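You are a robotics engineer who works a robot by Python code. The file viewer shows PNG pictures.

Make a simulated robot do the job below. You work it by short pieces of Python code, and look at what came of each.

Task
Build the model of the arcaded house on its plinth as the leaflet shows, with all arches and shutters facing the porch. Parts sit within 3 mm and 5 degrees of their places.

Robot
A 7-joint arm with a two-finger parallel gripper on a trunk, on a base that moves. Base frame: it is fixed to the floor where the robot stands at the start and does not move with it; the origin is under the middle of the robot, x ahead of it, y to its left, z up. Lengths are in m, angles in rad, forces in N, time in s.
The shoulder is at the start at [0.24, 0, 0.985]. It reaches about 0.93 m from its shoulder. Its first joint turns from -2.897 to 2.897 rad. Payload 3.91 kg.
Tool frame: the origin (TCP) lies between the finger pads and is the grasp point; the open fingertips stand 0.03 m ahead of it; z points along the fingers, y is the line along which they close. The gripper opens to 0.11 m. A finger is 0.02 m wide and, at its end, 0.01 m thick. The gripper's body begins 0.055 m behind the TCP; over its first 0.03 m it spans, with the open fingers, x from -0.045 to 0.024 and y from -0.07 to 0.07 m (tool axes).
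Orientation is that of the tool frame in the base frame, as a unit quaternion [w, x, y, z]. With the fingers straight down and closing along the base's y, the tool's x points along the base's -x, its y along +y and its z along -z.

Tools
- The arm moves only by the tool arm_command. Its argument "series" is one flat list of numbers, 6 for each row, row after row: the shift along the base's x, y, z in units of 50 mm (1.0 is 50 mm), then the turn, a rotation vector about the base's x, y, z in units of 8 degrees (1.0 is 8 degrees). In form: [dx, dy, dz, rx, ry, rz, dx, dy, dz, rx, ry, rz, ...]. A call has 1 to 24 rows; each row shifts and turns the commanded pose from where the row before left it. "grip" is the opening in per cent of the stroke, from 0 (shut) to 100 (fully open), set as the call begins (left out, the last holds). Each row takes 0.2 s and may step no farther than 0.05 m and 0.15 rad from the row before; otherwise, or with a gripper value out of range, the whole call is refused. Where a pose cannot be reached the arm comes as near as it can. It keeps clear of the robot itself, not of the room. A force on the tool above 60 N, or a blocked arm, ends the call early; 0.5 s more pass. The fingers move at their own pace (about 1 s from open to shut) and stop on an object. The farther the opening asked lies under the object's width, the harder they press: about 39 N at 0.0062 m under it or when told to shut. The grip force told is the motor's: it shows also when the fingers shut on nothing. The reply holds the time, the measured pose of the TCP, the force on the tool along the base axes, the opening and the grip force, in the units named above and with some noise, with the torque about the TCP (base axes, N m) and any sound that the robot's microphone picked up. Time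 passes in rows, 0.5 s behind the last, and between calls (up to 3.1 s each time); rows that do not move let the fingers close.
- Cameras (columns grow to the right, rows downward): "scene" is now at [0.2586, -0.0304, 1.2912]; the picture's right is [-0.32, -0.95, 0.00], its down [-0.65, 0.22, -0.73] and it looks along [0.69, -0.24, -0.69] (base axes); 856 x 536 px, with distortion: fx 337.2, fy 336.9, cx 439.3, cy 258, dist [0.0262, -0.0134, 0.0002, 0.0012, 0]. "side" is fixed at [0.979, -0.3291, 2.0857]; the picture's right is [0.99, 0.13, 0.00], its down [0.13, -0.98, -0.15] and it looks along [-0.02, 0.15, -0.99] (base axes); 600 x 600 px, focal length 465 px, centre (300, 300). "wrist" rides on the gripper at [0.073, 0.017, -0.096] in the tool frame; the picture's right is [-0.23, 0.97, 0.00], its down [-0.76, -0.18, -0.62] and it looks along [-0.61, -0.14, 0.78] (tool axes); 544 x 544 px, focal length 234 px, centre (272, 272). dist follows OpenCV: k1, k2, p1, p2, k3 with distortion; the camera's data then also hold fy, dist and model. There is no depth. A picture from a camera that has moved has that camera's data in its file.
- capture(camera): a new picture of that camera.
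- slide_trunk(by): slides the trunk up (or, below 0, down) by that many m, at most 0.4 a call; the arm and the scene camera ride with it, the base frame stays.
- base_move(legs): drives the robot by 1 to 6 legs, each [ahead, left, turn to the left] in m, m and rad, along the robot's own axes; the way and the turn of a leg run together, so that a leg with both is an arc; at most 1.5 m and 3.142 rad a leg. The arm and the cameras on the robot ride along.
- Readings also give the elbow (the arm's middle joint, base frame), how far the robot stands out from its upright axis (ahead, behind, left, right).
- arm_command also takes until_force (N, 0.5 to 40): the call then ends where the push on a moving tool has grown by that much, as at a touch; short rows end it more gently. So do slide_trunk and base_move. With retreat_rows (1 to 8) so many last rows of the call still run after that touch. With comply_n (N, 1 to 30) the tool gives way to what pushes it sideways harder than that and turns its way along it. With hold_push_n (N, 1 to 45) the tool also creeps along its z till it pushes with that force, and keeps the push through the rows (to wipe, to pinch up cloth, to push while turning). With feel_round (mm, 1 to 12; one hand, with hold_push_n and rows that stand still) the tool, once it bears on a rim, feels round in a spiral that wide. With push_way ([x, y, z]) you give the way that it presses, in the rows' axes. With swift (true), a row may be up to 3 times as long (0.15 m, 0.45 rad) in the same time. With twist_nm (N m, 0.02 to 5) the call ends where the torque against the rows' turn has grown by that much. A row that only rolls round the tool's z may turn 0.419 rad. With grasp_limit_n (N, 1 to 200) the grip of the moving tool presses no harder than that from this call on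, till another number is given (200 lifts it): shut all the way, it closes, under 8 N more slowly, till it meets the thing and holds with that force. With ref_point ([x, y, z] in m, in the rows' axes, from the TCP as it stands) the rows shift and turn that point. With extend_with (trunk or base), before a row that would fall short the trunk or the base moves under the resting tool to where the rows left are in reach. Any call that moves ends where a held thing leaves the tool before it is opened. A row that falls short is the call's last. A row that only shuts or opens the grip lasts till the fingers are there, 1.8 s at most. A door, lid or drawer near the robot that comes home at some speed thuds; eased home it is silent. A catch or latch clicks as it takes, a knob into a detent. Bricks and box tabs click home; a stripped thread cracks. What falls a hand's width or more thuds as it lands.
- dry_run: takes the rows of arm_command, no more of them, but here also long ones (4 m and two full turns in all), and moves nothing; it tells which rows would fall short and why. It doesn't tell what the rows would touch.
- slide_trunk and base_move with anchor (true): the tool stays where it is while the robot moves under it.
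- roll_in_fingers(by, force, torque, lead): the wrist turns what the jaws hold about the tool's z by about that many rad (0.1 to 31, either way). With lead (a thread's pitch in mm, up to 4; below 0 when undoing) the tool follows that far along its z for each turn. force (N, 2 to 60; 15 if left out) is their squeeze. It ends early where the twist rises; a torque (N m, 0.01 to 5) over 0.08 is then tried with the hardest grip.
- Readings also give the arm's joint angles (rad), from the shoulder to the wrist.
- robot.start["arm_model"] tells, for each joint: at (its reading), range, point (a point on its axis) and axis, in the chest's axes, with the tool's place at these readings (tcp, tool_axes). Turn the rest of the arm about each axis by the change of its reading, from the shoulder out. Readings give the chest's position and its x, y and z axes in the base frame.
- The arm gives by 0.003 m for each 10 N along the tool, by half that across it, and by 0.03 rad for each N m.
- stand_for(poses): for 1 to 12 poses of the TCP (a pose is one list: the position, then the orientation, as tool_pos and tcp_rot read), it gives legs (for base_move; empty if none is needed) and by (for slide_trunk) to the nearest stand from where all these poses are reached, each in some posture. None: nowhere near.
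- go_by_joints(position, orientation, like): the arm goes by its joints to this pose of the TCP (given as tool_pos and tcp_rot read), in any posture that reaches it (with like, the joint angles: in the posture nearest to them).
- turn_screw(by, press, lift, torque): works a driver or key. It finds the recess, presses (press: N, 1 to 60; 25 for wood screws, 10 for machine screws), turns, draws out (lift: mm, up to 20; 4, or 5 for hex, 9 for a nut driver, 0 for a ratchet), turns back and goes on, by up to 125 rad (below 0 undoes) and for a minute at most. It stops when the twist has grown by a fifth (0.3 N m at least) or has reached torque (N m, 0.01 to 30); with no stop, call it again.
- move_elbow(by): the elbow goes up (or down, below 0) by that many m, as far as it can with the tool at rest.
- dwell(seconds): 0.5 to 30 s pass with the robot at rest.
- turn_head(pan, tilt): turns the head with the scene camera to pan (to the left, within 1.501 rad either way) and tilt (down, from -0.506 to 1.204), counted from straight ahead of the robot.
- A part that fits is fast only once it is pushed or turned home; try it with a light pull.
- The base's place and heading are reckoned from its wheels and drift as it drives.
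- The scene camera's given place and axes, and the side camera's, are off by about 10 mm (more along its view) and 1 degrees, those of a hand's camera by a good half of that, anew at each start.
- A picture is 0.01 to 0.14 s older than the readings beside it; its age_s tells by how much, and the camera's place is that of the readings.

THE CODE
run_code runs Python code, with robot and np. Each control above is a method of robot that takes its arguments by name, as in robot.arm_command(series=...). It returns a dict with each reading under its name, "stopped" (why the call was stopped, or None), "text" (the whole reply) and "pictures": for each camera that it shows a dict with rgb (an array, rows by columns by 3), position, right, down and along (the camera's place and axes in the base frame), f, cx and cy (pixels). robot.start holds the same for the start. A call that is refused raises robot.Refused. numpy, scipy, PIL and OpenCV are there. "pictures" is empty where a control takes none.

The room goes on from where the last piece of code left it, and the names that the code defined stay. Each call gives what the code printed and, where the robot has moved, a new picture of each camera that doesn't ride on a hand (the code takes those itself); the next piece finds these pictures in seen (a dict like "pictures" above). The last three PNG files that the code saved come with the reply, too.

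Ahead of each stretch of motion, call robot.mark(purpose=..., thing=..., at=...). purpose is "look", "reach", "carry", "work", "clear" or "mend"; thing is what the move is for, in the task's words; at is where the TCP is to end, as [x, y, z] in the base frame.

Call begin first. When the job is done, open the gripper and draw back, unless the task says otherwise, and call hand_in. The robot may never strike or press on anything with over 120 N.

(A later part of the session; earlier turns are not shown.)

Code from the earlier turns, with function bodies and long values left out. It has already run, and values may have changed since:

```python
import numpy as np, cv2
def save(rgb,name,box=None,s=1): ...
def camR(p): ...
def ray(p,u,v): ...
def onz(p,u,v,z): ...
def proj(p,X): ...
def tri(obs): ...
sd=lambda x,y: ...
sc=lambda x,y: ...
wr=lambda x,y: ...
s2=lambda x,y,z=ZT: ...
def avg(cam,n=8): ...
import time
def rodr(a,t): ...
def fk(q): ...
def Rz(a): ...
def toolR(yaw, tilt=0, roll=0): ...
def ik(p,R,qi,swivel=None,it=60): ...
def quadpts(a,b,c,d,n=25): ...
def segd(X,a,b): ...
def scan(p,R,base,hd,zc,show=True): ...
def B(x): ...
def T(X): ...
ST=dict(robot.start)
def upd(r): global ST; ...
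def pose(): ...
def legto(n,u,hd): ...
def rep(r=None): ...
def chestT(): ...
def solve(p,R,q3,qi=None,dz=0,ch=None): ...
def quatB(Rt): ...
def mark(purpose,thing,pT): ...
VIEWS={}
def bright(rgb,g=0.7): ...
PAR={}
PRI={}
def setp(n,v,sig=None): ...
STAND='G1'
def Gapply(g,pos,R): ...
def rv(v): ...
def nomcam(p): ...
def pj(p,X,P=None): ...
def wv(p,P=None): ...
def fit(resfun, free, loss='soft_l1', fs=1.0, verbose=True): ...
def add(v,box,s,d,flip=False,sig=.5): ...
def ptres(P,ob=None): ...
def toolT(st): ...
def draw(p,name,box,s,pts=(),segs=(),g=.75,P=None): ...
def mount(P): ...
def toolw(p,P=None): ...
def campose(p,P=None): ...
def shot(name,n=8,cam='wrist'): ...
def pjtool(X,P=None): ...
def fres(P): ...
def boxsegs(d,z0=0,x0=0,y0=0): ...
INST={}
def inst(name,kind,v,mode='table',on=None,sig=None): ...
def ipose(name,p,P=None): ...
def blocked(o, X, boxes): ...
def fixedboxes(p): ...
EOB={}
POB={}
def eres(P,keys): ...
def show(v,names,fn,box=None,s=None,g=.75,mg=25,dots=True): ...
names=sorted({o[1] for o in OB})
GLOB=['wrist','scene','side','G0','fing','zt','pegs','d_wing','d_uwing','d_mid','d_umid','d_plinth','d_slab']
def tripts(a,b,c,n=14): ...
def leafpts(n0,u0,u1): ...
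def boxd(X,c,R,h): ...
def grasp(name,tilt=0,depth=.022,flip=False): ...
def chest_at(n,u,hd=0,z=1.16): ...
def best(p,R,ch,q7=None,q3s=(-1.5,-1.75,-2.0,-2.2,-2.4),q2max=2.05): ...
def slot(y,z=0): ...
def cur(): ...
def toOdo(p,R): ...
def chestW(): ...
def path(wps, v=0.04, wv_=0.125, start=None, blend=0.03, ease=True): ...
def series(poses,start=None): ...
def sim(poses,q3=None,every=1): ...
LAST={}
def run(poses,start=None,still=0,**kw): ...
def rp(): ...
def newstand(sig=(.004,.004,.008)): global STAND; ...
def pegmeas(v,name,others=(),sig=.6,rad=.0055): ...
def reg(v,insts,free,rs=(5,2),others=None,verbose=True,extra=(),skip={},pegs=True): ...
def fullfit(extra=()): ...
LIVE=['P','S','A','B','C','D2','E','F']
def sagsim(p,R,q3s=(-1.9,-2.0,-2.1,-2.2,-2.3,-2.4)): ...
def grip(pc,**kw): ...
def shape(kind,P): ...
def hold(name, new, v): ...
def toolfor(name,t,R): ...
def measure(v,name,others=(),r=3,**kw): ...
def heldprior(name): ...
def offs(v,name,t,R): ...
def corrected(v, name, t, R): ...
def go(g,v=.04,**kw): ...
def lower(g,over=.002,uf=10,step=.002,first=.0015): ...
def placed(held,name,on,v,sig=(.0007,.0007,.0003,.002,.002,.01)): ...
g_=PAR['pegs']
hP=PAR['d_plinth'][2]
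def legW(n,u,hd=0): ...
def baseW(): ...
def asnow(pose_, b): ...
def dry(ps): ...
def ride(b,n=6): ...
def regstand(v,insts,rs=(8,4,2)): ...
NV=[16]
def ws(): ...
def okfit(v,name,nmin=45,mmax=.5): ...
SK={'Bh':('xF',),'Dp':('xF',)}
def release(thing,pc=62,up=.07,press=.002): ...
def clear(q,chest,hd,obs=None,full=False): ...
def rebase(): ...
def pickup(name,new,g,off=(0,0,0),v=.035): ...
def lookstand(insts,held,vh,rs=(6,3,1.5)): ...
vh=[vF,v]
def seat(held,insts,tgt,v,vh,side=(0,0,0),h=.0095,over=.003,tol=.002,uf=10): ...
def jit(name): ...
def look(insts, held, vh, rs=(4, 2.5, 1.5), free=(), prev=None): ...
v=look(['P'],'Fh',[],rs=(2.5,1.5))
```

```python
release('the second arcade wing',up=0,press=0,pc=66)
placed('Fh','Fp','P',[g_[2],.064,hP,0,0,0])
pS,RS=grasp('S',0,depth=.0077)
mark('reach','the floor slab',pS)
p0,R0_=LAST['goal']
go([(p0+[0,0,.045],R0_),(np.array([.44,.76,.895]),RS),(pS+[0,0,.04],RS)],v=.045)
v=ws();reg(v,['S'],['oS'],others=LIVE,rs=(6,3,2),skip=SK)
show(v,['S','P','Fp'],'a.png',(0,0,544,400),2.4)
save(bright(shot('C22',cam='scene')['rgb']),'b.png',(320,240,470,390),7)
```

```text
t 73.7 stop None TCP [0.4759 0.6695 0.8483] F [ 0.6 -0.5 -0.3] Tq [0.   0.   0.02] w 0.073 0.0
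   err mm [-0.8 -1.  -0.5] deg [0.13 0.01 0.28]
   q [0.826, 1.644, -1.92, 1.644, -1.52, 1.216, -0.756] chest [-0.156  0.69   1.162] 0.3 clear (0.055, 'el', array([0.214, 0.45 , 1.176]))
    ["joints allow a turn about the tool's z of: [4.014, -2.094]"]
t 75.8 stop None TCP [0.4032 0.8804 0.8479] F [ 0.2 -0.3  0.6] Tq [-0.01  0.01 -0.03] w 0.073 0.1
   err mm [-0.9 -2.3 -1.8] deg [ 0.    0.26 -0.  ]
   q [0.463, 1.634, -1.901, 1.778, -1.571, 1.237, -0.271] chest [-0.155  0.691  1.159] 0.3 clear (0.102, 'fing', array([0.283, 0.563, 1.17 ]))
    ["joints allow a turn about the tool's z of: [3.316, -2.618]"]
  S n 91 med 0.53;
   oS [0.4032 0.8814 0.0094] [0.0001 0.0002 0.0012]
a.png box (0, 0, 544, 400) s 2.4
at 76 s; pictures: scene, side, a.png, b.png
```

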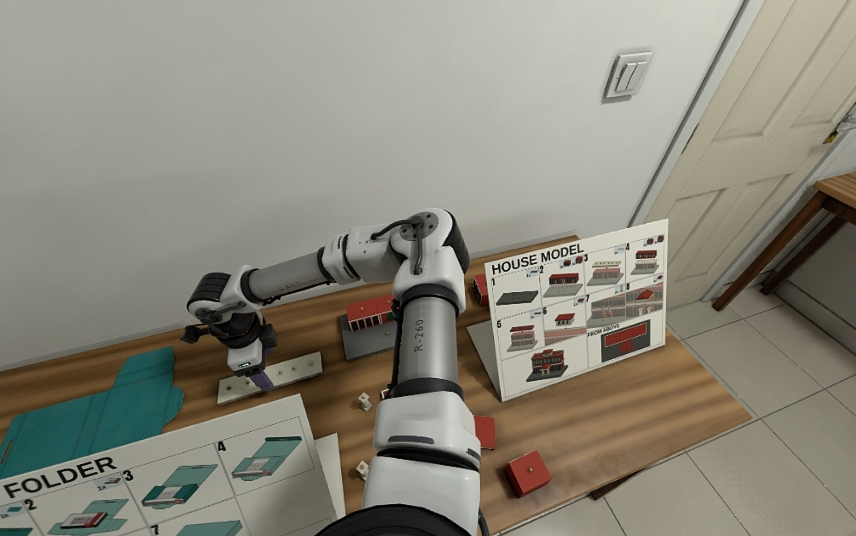

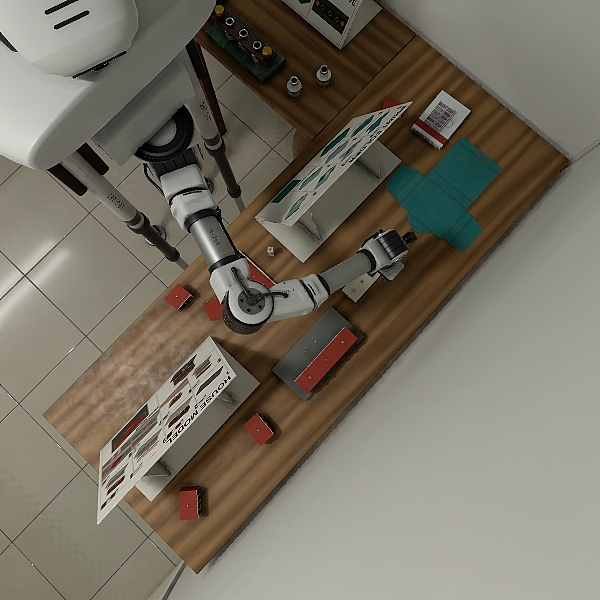

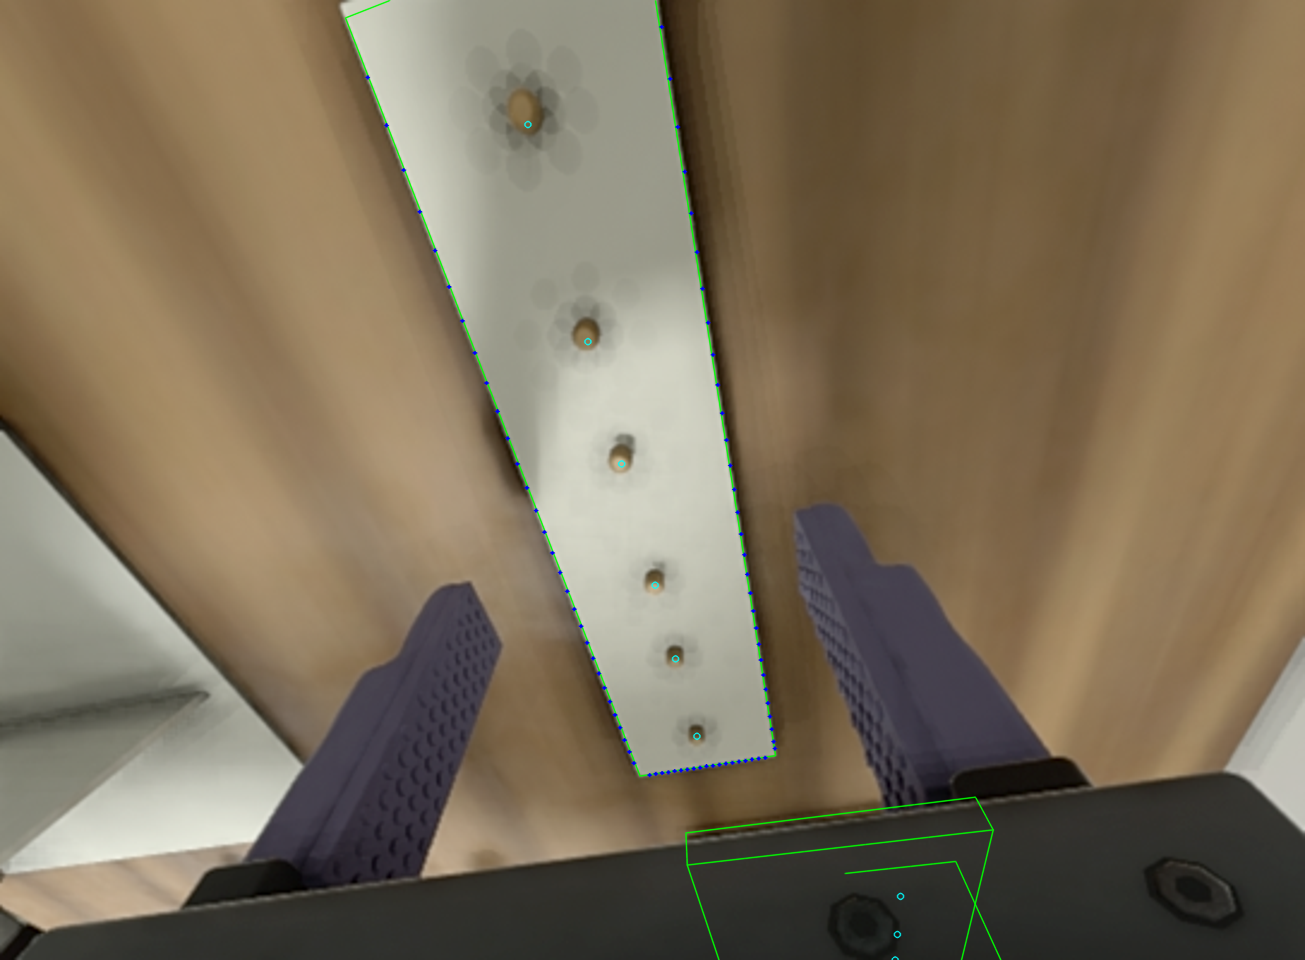

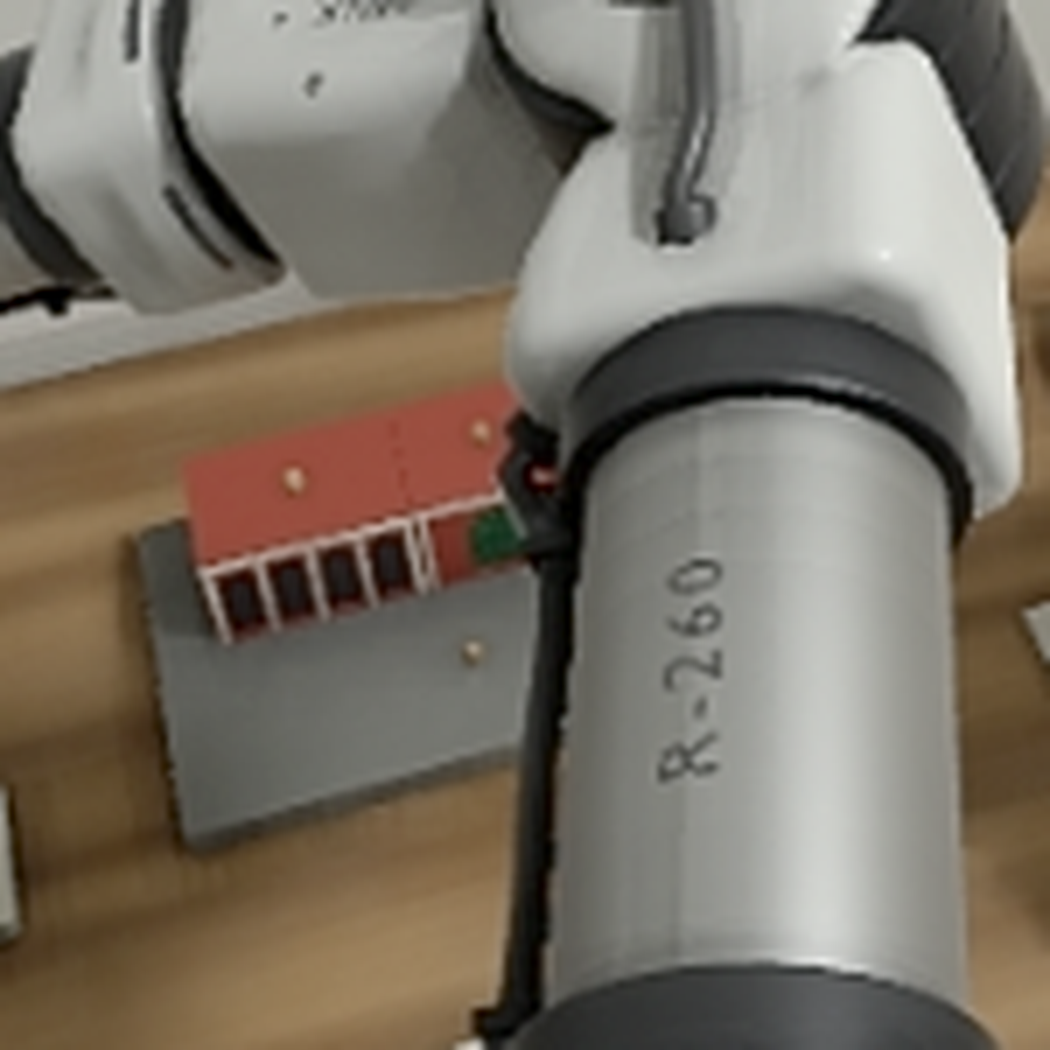

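```python
vS0=v
reg(v,['S'],['oS','J'+v],others=LIVE,rs=(3,2),skip=SK)
for k,p in VIEWS.items():
    if p['cam']=='wrist': PRI['J'+k]=(np.zeros(6),np.array([.0007]*3+[.002]*3))
bad=[('W21','P'),('W21','Dp'),('W20','P'),('W20','Dp'),('W28','P'),('W28','Fh'),('W12','P'),('W27','Bp'),('W15','Dp'),('W14','Dp'),('W13','Dp'),('W23','Dp'),('W23','Bp'),('W16','B'),('W17','B'),('W28','Bp'),('W26','Bp'),('W26','Dp')]
for b in bad: EOB.pop(b,None);POB.pop(b,None)
for k in [k for k in EOB if not len(EOB[k]['k'])]: EOB.pop(k)
for k in [k for k in POB if not len(POB[k])]: POB.pop(k)
print(sorted(set(EOB)|set(POB)))
from scipy.sparse import lil_matrix
def bigfit(free,keys,extra=lambda P:np.zeros(0),iters=4):
    # Gauss-Newton with per-block Jacobians
    fr=[(f,list(range(len(PAR[f])))) if isinstance(f,str) else f for f in free];cols=[(n,i) for n,ix in fr for i in ix]
    class Spy(dict):
        def __getitem__(s,k): used.add(k);return dict.__getitem__(s,k)
    blocks=[(lambda P,k=k:eres(P,[k])) for k in keys]+[extra]
    for it in range(iters):
        H=np.zeros((len(cols),)*2);g=np.zeros(len(cols));tot=[]
        for f in blocks:
            used=set();r0=f(Spy(PAR))
            if not len(r0): continue
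            ix=[j for j,(n,i) in enumerate(cols) if n in used];J=np.zeros((len(r0),len(ix)))
            for a,j in enumerate(ix):
                n,i=cols[j];P=dict(PAR);x=P[n].copy();x[i]+=1e-6;P[n]=x;J[:,a]=(f(P)-r0)/1e-6
            w_=1/(1+r0**2);H[np.ix_(ix,ix)]+=J.T@(J*w_[:,None]);g[ix]+=J.T@(w_*r0);tot.append(r0)
        for j,(n,i) in enumerate(cols):
            if n in PRI: H[j,j]+=PRI[n][1][i]**-2;g[j]+=(PAR[n][i]-PRI[n][0][i])*PRI[n][1][i]**-2
            else: H[j,j]+=1e2
        dx=-np.linalg.solve(H,g)
        for (n,i),d in zip(cols,dx): PAR[n]=PAR[n].copy();PAR[n][i]+=d
    sd=np.sqrt(np.diag(np.linalg.inv(H)));SD={}
    for (n,i),s in zip(cols,sd): SD.setdefault(n,[]).append(s)
    print('median',np.median(np.abs(np.concatenate(tot))));return {k:np.array(x) for k,x in SD.items()}
def fullfit(it=4,pr=True):
    keys=sorted(set(EOB)|set(POB));vs={v for v,k in keys};t0=time.time()
    Gs=sorted({VIEWS[v]['G'] for v in vs}-{'G1','G0'})
    for G in Gs: PRI[G]=(PAR[G].copy(),np.array([.005,.005,.01]))
    c0_=toOdo(*LAST['goal'])
    SD=bigfit(GLOB+Gs+['J'+k for k in vs if k[0]!='S']+['pt'+k for k in names]+['o'+k for k in {k for v,k in keys}],keys,lambda P:np.r_[ptres(P),fres(P)],it)
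    LAST['goal']=Gapply(PAR[STAND],*c0_)
    if pr:
        for k in GLOB+Gs+['o'+k for k in INST if 'o'+k in SD]: print(k,PAR[k],SD[k])
        for k in sorted(vs,key=lambda s:int(s[1:])):
            if k[0]=='W': print(k,(PAR['J'+k]*1e3).round(1),end=' ')
fullfit()
show(v,['S'],'a.png',(0,0,544,400),2.4)
```

```text
S n 91 med 0.11;
   oS [0.4034 0.8831 0.0084] [0.0008 0.0008 0.0022]
   JW29 [ 0.      0.     -0.0013  0.0012 -0.0002 -0.    ] [0.0008 0.0008 0.0002 0.0016 0.002  0.002 ]
[('C0', 'A'), ('C0', 'B'), ('C0', 'P'), ('C0', 'S'), ('C1', 'A'), ('C1', 'B'), ('C1', 'F'), ('C1', 'P'), ('C1', 'S'), ('C2', 'F'), ('C2', 'P'), ('C2', 'S'), ('S0', 'A'), ('S0', 'B'), ('S0', 'C'), ('S0', 'D'), ('S0', 'E'), ('S0', 'F'), ('S0', 'P'), ('S0', 'S'), ('W0', 'A'), ('W0', 'B'), ('W0', 'P'), ('W1', 'A'), ('W1', 'B'), ('W1', 'P'), ('W10', 'Dh'), ('W10', 'P'), ('W11', 'Dh'), ('W11', 'P'), ('W12', 'Dh'), ('W13', 'P'), ('W14', 'P'), ('W15', 'P'), ('W18', 'Bh'), ('W19', 'Bh'), ('W19', 'Dp'), ('W19', 'P'), ('W2', 'A'), ('W2', 'B'), ('W2', 'C'), ('W2', 'D'), ('W2', 'E'), ('W2', 'P'), ('W20', 'Bh'), ('W21', 'Bh'), ('W22', 'Bp'), ('W22', 'Dp'), ('W22', 'P'), ('W23', 'P'), ('W24', 'F'), ('W24', 'S'), ('W25', 'Fh'), ('W26', 'Fh'), ('W26', 'P'), ('W27', 'Fh'), ('W27', 'P'), ('W29', 'S'), ('W3', 'A'), ('W3', 'C'), ('W3', 'D'), ('W3', 'E'), ('W3', 'P'), ('W4', 'C'), ('W4', 'D'), ('W4', 'E'), ('W4', 'P'), ('W5', 'C'), ('W5', 'D2'), ('W5', 'E'), ('W7', 'C'), ('W7', 'D2'), ('W7', 'E'), ('W8', 'C'), ('W8', 'D2'), ('W8', 'E'), ('W9', 'Dh'), ('W9', 'E')]
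median 0.13054669743214672
wrist [ 0.0046 -0.0023  0.0154  0.0142 -0.0058  0.0009] [0.0002 0.0003 0.0004 0.0008 0.0011 0.0012]
scene [-0.0012 -0.0116 -0.0092 -0.0204  0.0104 -0.0031] [0.0014 0.0015 0.0015 0.0023 0.0024 0.0023]
side [-0.0028  0.0125  0.0113 -0.0138  0.0004  0.0043] [0.005  0.0049 0.0018 0.0038 0.0038 0.0019]
G0 [ 0.0005 -0.0047 -0.005 ] [0.0012 0.0016 0.0023]
fing [0.0096 0.0298 0.0003] [0.0002 0.0005 0.0002]
zt [0.7785] [0.0005]
pegs [0.018  0.0636 0.0269 0.027  0.0189 0.0031] [0.0001 0.0001 0.0001 0.0001 0.0001 0.0001]
d_wing [0.0462 0.0702 0.0446] [0.0002 0.0002 0.0003]
d_uwing [0.0452 0.07   0.0449] [0.0003 0.0001 0.0002]
d_mid [0.0464 0.0562 0.0446] [0.0003 0.0002 0.0004]
d_umid [0.0456 0.0562 0.0451] [0.0009 0.0003 0.0004]
d_plinth [0.1246 0.239  0.0157] [0.0002 0.0004 0.0003]
d_slab [0.0522 0.2041 0.0095] [0.0001 0.0005 0.0003]
G2 [-0.0002  0.0004 -0.0006] [0.0007 0.0007 0.0016]
G3 [ 0.0002 -0.005  -0.0088] [0.001 0.001 0.003]
G4 [-0.0007 -0.0074 -0.0122] [0.0008 0.0008 0.0024]
G5 [ 0.0006 -0.0072 -0.0127] [0.0008 0.0008 0.0019]
oP [ 0.4481  0.6056 -0.0062] [0.0006 0.0006 0.0021]
oS [0.4039 0.8822 0.0087] [0.001  0.0008 0.0025]
oD [0.4467 0.2646 1.4027] [0.0007 0.0007 0.0055]
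oF [0.5316 0.9267 3.313 ] [0.0011 0.001  0.0056]
oB [0.084  0.316  2.2023] [0.0007 0.0007 0.0057]
oC [0.4672 0.3513 4.5985] [0.0006 0.0007 0.0029]
oE [0.4638 0.0939 3.9732] [0.0009 0.0008 0.0032]
oA [0.0639 0.4579 3.1817] [0.0008 0.0007 0.0071]
oD2 [0.4607 0.2069 1.4622] [0.0008 0.0007 0.003 ]
oDh [-0.0003  0.0061 -0.0538 -0.0034  0.0011 -0.0013] [0.0002 0.0003 0.0005 0.003  0.0043 0.0023]
oDp [ 0.0272 -0.0634  0.0162  0.0001  0.0003  0.0001] [0.0002 0.0002 0.0003 0.002  0.002  0.0026]
oBh [ 0.0003 -0.0001 -0.0525  0.0007  0.0009  0.0072] [0.0003 0.0003 0.0005 0.0023 0.0036 0.0024]
oBp [ 0.027   0.0009  0.016  -0.0005 -0.0001  0.0052] [0.0003 0.0003 0.0003 0.002  0.002  0.0045]
oFh [-0.0004 -0.0002 -0.0531  0.0033  0.      0.0056] [0.0002 0.0002 0.0005 0.0024 0.0036 0.0033]
W0 [ 0.  -0.   0.2 -0.1 -0.7 -0. ] W1 [ 0.2  0.1  0.1  0.5 -0.6  0.3] W2 [-0.3  0.   0.3 -0.4  1.7 -0.5] W3 [-0.3  0.3 -0.6  0.1  0.2 -0.2] W4 [-0.2 -0.2  0.  -0.4  0.1 -0.2] W5 [ 0.1  0.6  0.1 -0.2  1.3  1. ] W7 [ 0.3  0.3 -0.5  0.2  2.4  0. ] W8 [ 0.3 -0.4  0.5  0.7  0.2  1. ] W9 [-0.2  0.   0.2  0.4  0.3 -0.2] W10 [ 0.5 -0.1  0.2 -0.  -0.1 -0.3] W11 [-0.9  0.   0.8 -0.2  0.9 -1.4] W12 [ 0.  0.  0.  0.  0. -0.] W13 [ 0.3 -0.5 -0.2 -1.2 -0.7 -0.4] W14 [ 0.  -0.  -0.  -0.6 -0.3  0. ] W15 [ 0.2  0.5  0.   0.9 -0.2  1. ] W18 [-0.  0.  0.  0. -0. -0.] W19 [ 0.4 -0.4 -0.1  1.2 -0.3  0.3] W20 [ 0. -0. -0. -0.  0. -0.] W21 [ 0. -0. -0.  0.  0.  0.] W22 [-0.5 -0.1  0.5 -0.   0.8 -0.8] W23 [ 0.5 -0.1  0.3 -0.5 -0.4 -0.4] W24 [ 0.4 -0.1  0.5  0.5  0.2  0.8] W25 [0. 0. 0. 0. 0. 0.] W26 [-0.2  0.8 -0.8  0.1 -0.2  0.1] W27 [-0.4 -1.2 -0.8 -0.9 -0.3  0.1] W29 [-0.1  0.5 -0.9  0.6 -0.2  0.1] a.png box (0, 0, 544, 400) s 2.4
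at 76 s; pictures: a.png
```

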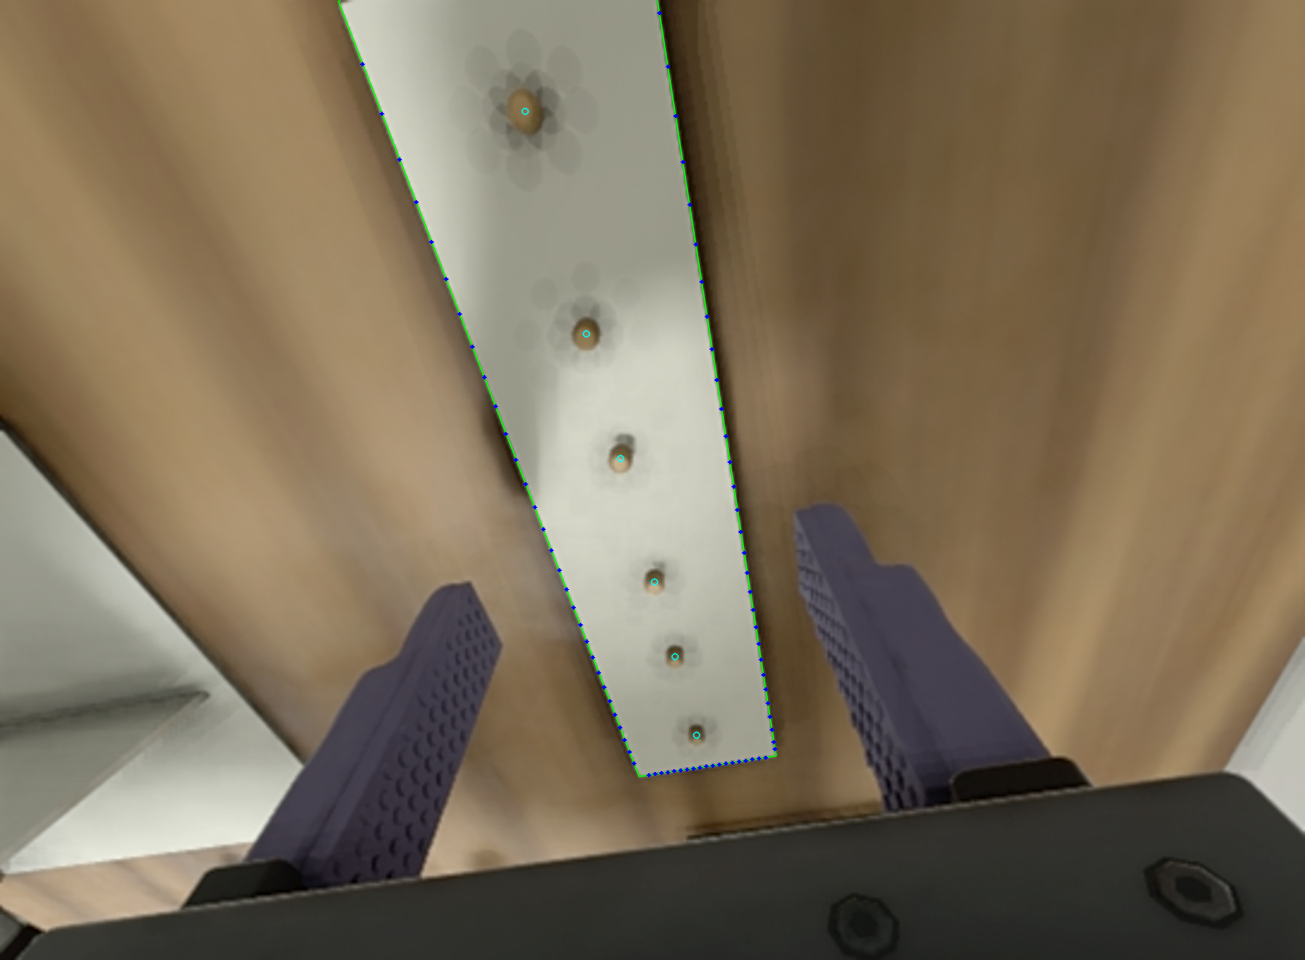

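```python
zt=PAR['zt'][0];g_=PAR['pegs'];hP=PAR['d_plinth'][2]
def rebase():
    p=VIEWS['W%d'%NV[0]]
    LAST['goal']=toolw(p) if p['st']['time']==ST['time'] else cur()
vS=pickup('S','Sh',grasp('S',0,depth=.008),v=.025)
if vS:
    show(vS,['Sh'],'a.png',(0,0,544,400),2.4)
    tgtS=lambda:slot(.0003,.0448)
    t,R=tgtS();pH,RH=toolfor('Sh',t+[0,0,.022],R);p0,R0_=LAST['goal']
    ps=path([(p0+[0,0,.075],R0_),(np.array([.43,.79,.905]),RH),(pH+[0,.02,.012],RH),(pH,RH)],v=.045,start=LAST['goal'])
    sim(ps,q3=-1.8,every=2);print(len(ps),dry(ps))
```

```text
t 76.9 stop None TCP [0.4033 0.8823 0.8116] F [ 0.  -0.6 -0.2] Tq [0.01 0.02 0.  ] w 0.073 0.0
   err mm [-0.7  0.1  1.7] deg [-0.05 -0.1   0.48]
   q [0.436, 1.585, -1.951, 1.744, -1.628, 1.194, -0.267] chest [-0.154  0.69   1.159] 0.3 clear (0.097, 'fing', array([0.286, 0.57 , 1.151]))
    ["joints allow a turn about the tool's z of: [3.316, -2.618]"]
t 78.3 stop None TCP [0.4033 0.8822 0.8115] F [-0.2 -0.3  0.7] Tq [-0.1   0.02 -0.03] w 0.0514 38.7
   err mm [-0.6  0.   1.6] deg [-0.05 -0.1   0.48]
   q [0.436, 1.585, -1.953, 1.744, -1.628, 1.192, -0.267] chest [-0.154  0.69   1.159] 0.3 clear (0.097, 'fing', array([0.287, 0.57 , 1.151]))
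    ['mean force: [-0.2, 0.06, -0.12]', "joints allow a turn about the tool's z of: [3.316, -2.618]"]
pad prior [ 0.     -0.0018  0.0084]
  Sh n 44 med 0.13;
   oSh [-0.0002 -0.0007 -0.033  -0.0001  0.0013  0.0027] [0.0001 0.0001 0.0002 0.0028 0.0054 0.0013]
a.png box (0, 0, 544, 400) s 2.4
0 [0.404 0.882 0.824] [ 0.5   1.45 -1.8   1.76 -1.74  1.37 -0.28]  (0.084, 'el', array([0.276, 0.553, 1.106]))
2 [0.41  0.861 0.888] [ 0.54  1.65 -1.8   1.82 -1.55  1.33 -0.31]  (0.119, 'el', array([0.273, 0.537, 1.178]))
4 [0.433 0.78  0.904] [ 0.71  1.7  -1.8   1.82 -1.5   1.32 -0.47]  (0.114, 'wall', array([0.241, 0.486, 1.197]))
6 [0.456 0.696 0.906] [ 0.85  1.7  -1.8   1.77 -1.49  1.32 -0.67]  (0.088, 'el', array([0.209, 0.445, 1.196]))
8 [0.474 0.619 0.899] [ 0.95  1.67 -1.8   1.67 -1.5   1.33 -0.87]  (0.064, 'el', array([0.183, 0.419, 1.186]))
9 [0.475 0.606 0.894] [ 0.97  1.65 -1.8   1.66 -1.51  1.33 -0.89]  (0.058, 'el', array([0.179, 0.415, 1.18 ]))
10 every row is in reach
at 78 s; pictures: scene, side, a.png
```

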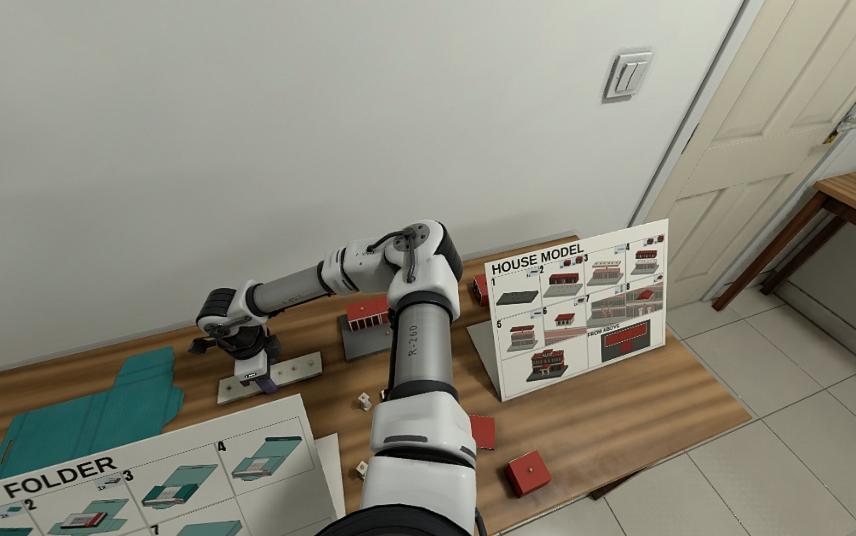

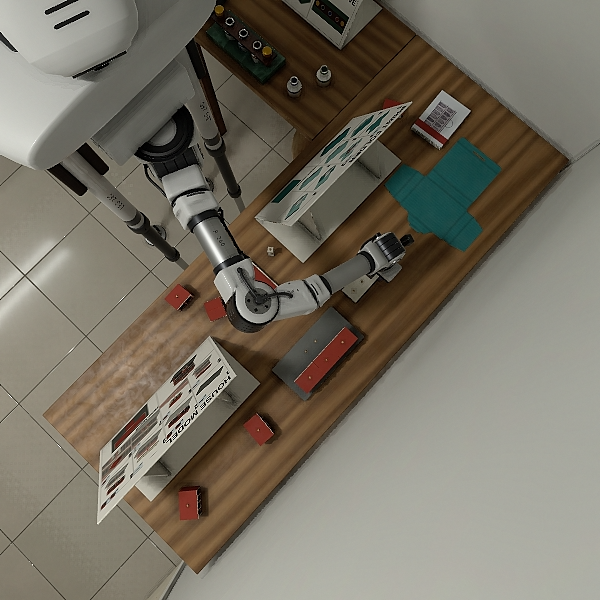

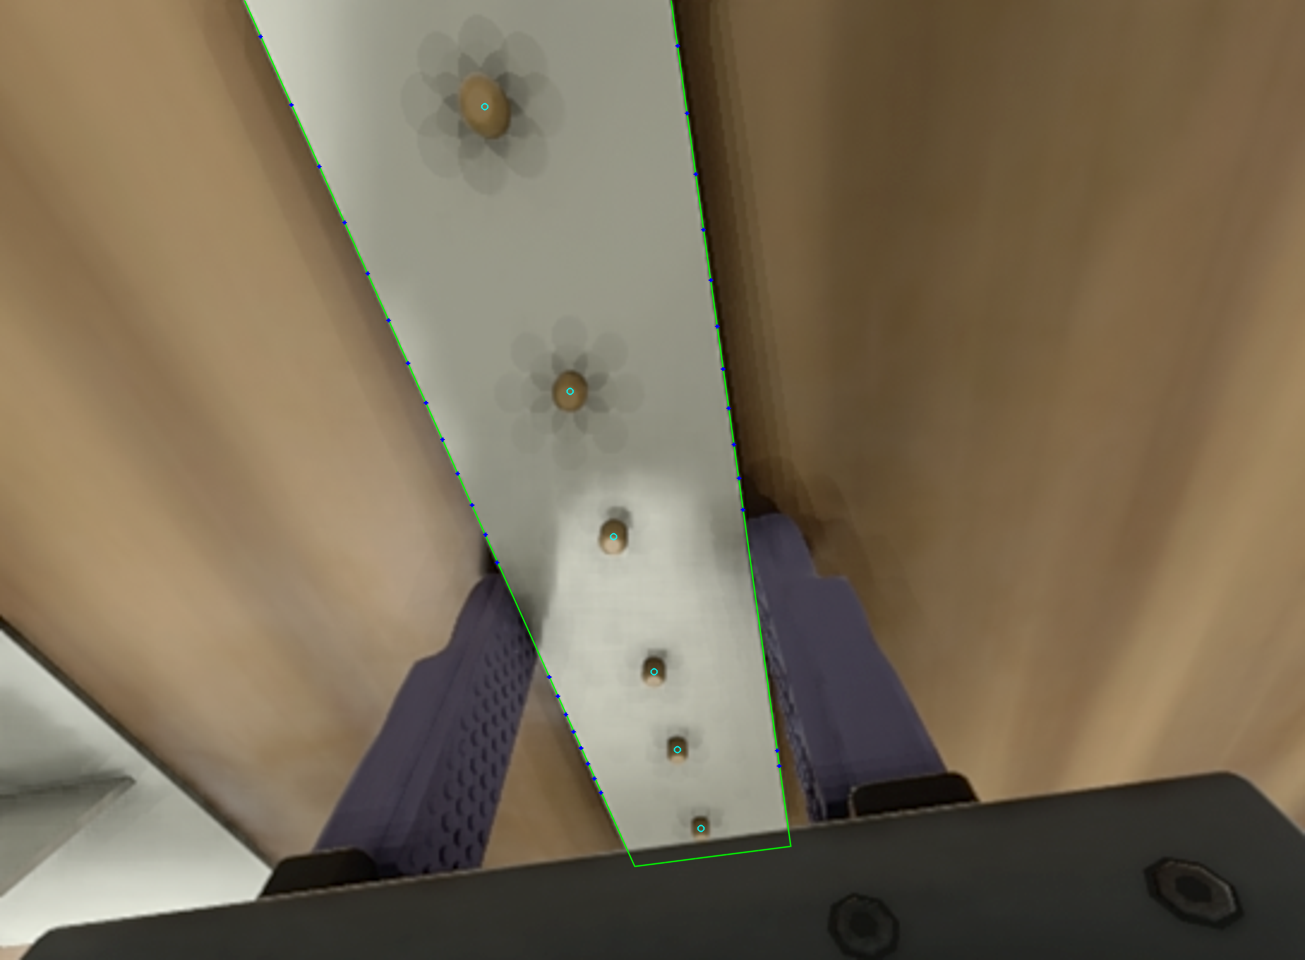

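```python
mark('carry','the floor slab',toolfor('Sh',*tgtS())[0])
run(ps,start=LAST['goal'])
v=lookstand(['P'],'Sh',[vS]);vh=[vS,v];VIEWS[v]['cmd']=LAST['goal']
offs(v,'Sh',*tgtS());show(v,['P','Sh'],'a.png',(0,0,544,400),2.4)
shot('C23',cam='scene');show('C23',['P','Dp','Bp','Fp'],'b.png',(320,240,470,390),7)
```

```text
t 80.7 stop None TCP [0.4743 0.6068 0.8967] F [-0.5  0.5 -1.2] Tq [ 0.01  0.07 -0.02] w 0.0514 39.1
   err mm [-0.9  0.4  2.7] deg [ 0.04 -0.33  0.49]
   q [0.96, 1.712, -1.85, 1.665, -1.454, 1.278, -0.904] chest [-0.154  0.69   1.159] 0.3 clear (0.071, 'el', array([0.18 , 0.418, 1.2  ]))
    ["joints allow a turn about the tool's z of: [4.189, -2.094]"]
  P n 48 med 0.13;  Sh n 45 med 0.13;
   G5 [-0.0005 -0.0078 -0.014 ] [0.0008 0.0008 0.0028]
   JW31 [-0.0001 -0.      0.0003 -0.0007  0.0002 -0.0001] [0.0008 0.0008 0.0003 0.0018 0.002  0.0019]
   oSh [-0.0003 -0.0007 -0.0331  0.0003  0.0031  0.0021] [0.0001 0.0001 0.0002 0.0023 0.005  0.001 ]
to go mm [  2.01   0.3  -24.89] deg [-0.02  0.22 -0.38]
a.png box (0, 0, 544, 400) s 2.4
b.png box (320, 240, 470, 390) s 7
at 81 s; pictures: scene, side, a.png, b.png
```

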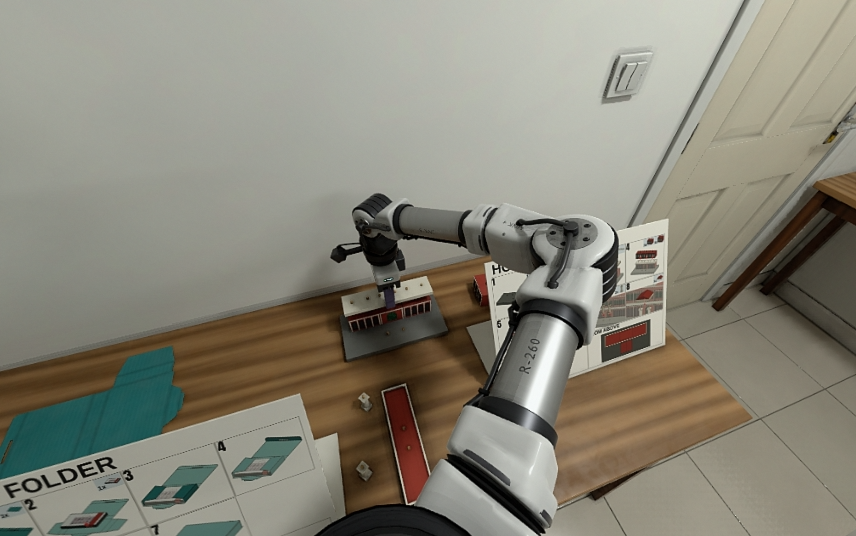

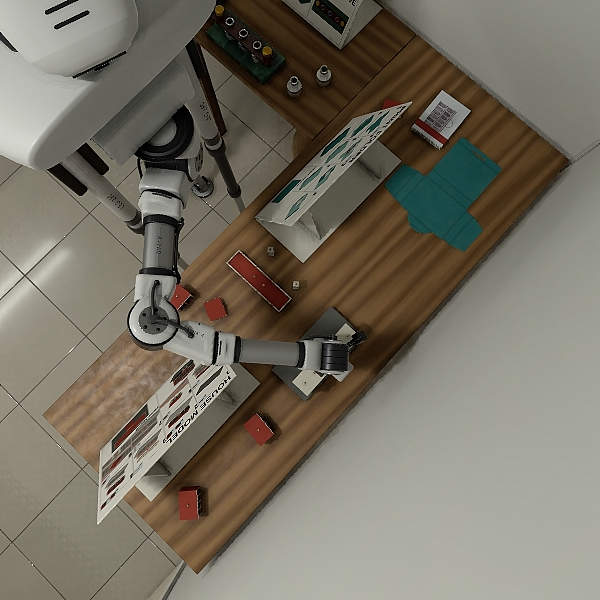

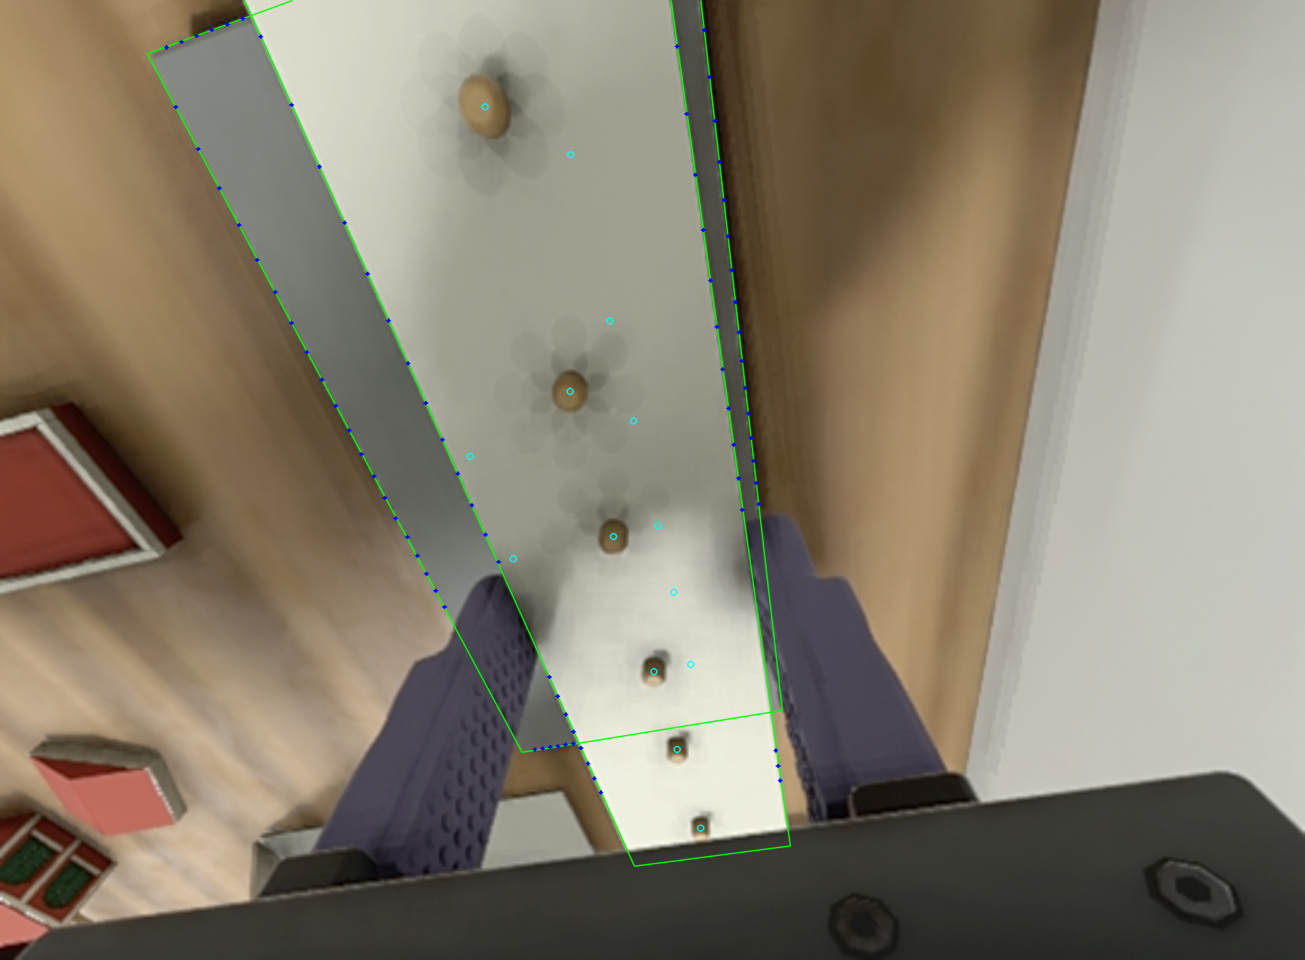

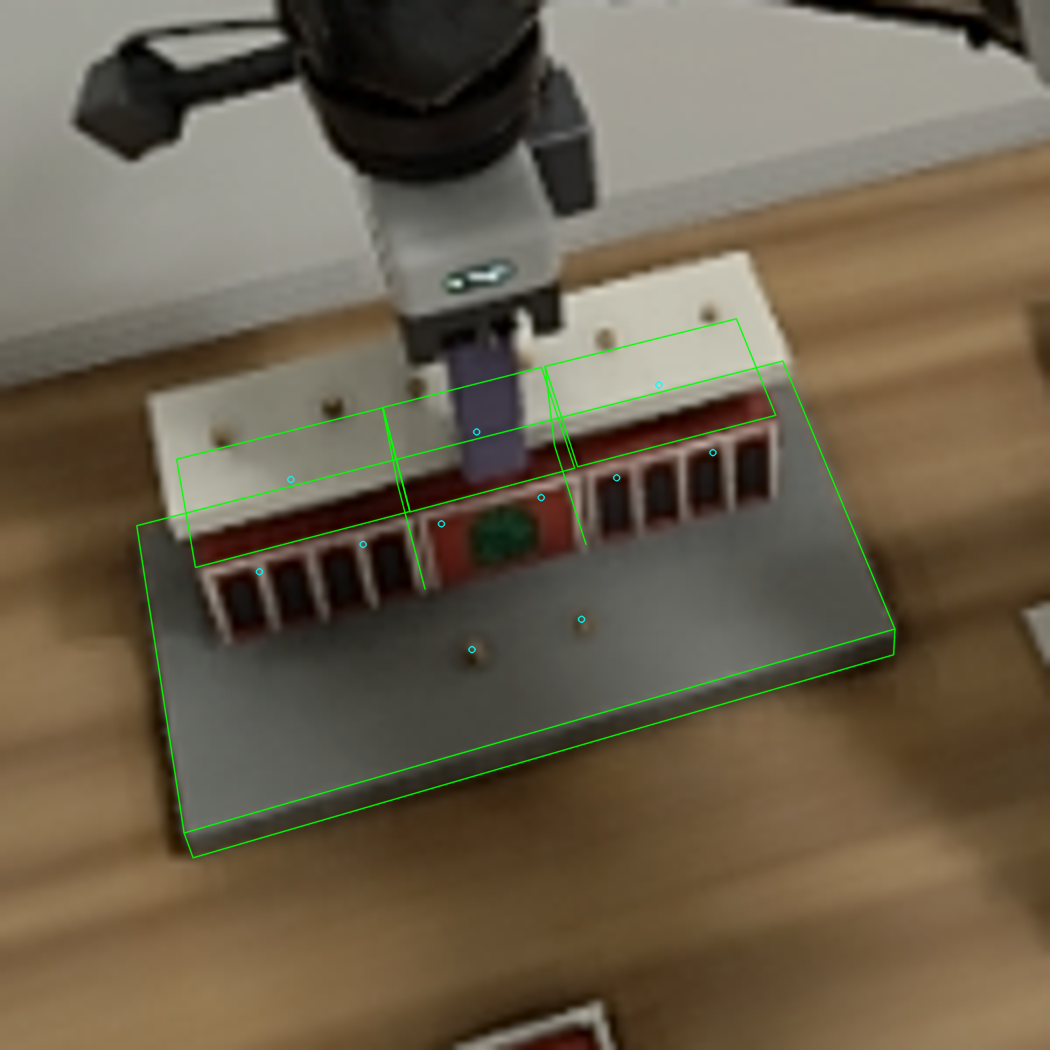

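```python
v,d=seat('Sh',['P'],tgtS,v,vh)
```

```text
to go mm [  2.01   0.3  -15.39] deg [-0.02  0.22 -0.38]
t 82.0 stop None TCP [0.4756 0.6061 0.8809] F [ 0.6  0.5 -0.5] Tq [0.   0.   0.01] w 0.0514 38.5
   err mm [-0.5 -0.   2.3] deg [-0.04 -0.5   0.26]
   q [0.944, 1.688, -1.873, 1.644, -1.477, 1.258, -0.897] chest [-0.155  0.69   1.159] 0.2 clear (0.06, 'el', array([0.183, 0.421, 1.19 ]))
    ["joints allow a turn about the tool's z of: [4.189, -2.094]"]
  P n 47 med 0.15;  Sh n 45 med 0.13;
   JW32 [ 0.0004  0.0004 -0.0004 -0.0001 -0.0004  0.0004] [0.0002 0.0003 0.0002 0.0016 0.0019 0.0016]
   oSh [-0.0003 -0.0007 -0.0331  0.0007  0.0044  0.0019] [0.0001 0.0001 0.0001 0.002  0.0046 0.0008]
to go mm [-0.89 -0.   -8.39] deg [0.02 0.13 0.22]
to go mm [-0.89 -0.   -8.39] deg [0.02 0.13 0.22]
t 83.5 stop None TCP [0.4739 0.6067 0.8736] F [-2.  -1.9  6.3] Tq [-0.08 -0.07  0.02] w 0.0514 38.7
   err mm [-1.4  0.6  6.4] deg [ 0.05 -0.17  0.04]
   q [0.937, 1.676, -1.883, 1.637, -1.484, 1.251, -0.897] chest [-0.156  0.69   1.159] 0.2 clear (0.054, 'el', array([0.185, 0.422, 1.186]))
    ["joints allow a turn about the tool's z of: [4.189, -2.094]"]
  P n 45 med 0.17;  Sh n 44 med 0.14;
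   JW33 [ 0.0019  0.0001 -0.0012 -0.0008 -0.0016 -0.0003] [0.0002 0.0003 0.0002 0.0016 0.0019 0.0016]
   oSh [-0.0003 -0.0007 -0.0331  0.0004  0.001   0.0023] [0.0001 0.0001 0.0002 0.0028 0.0054 0.0014]
to go mm [-0.58 -0.41 -0.35] deg [-0.03 -0.06  0.24]
a.png box (0, 0, 544, 400) s 2.4
at 84 s; pictures: scene, side, a.png
```

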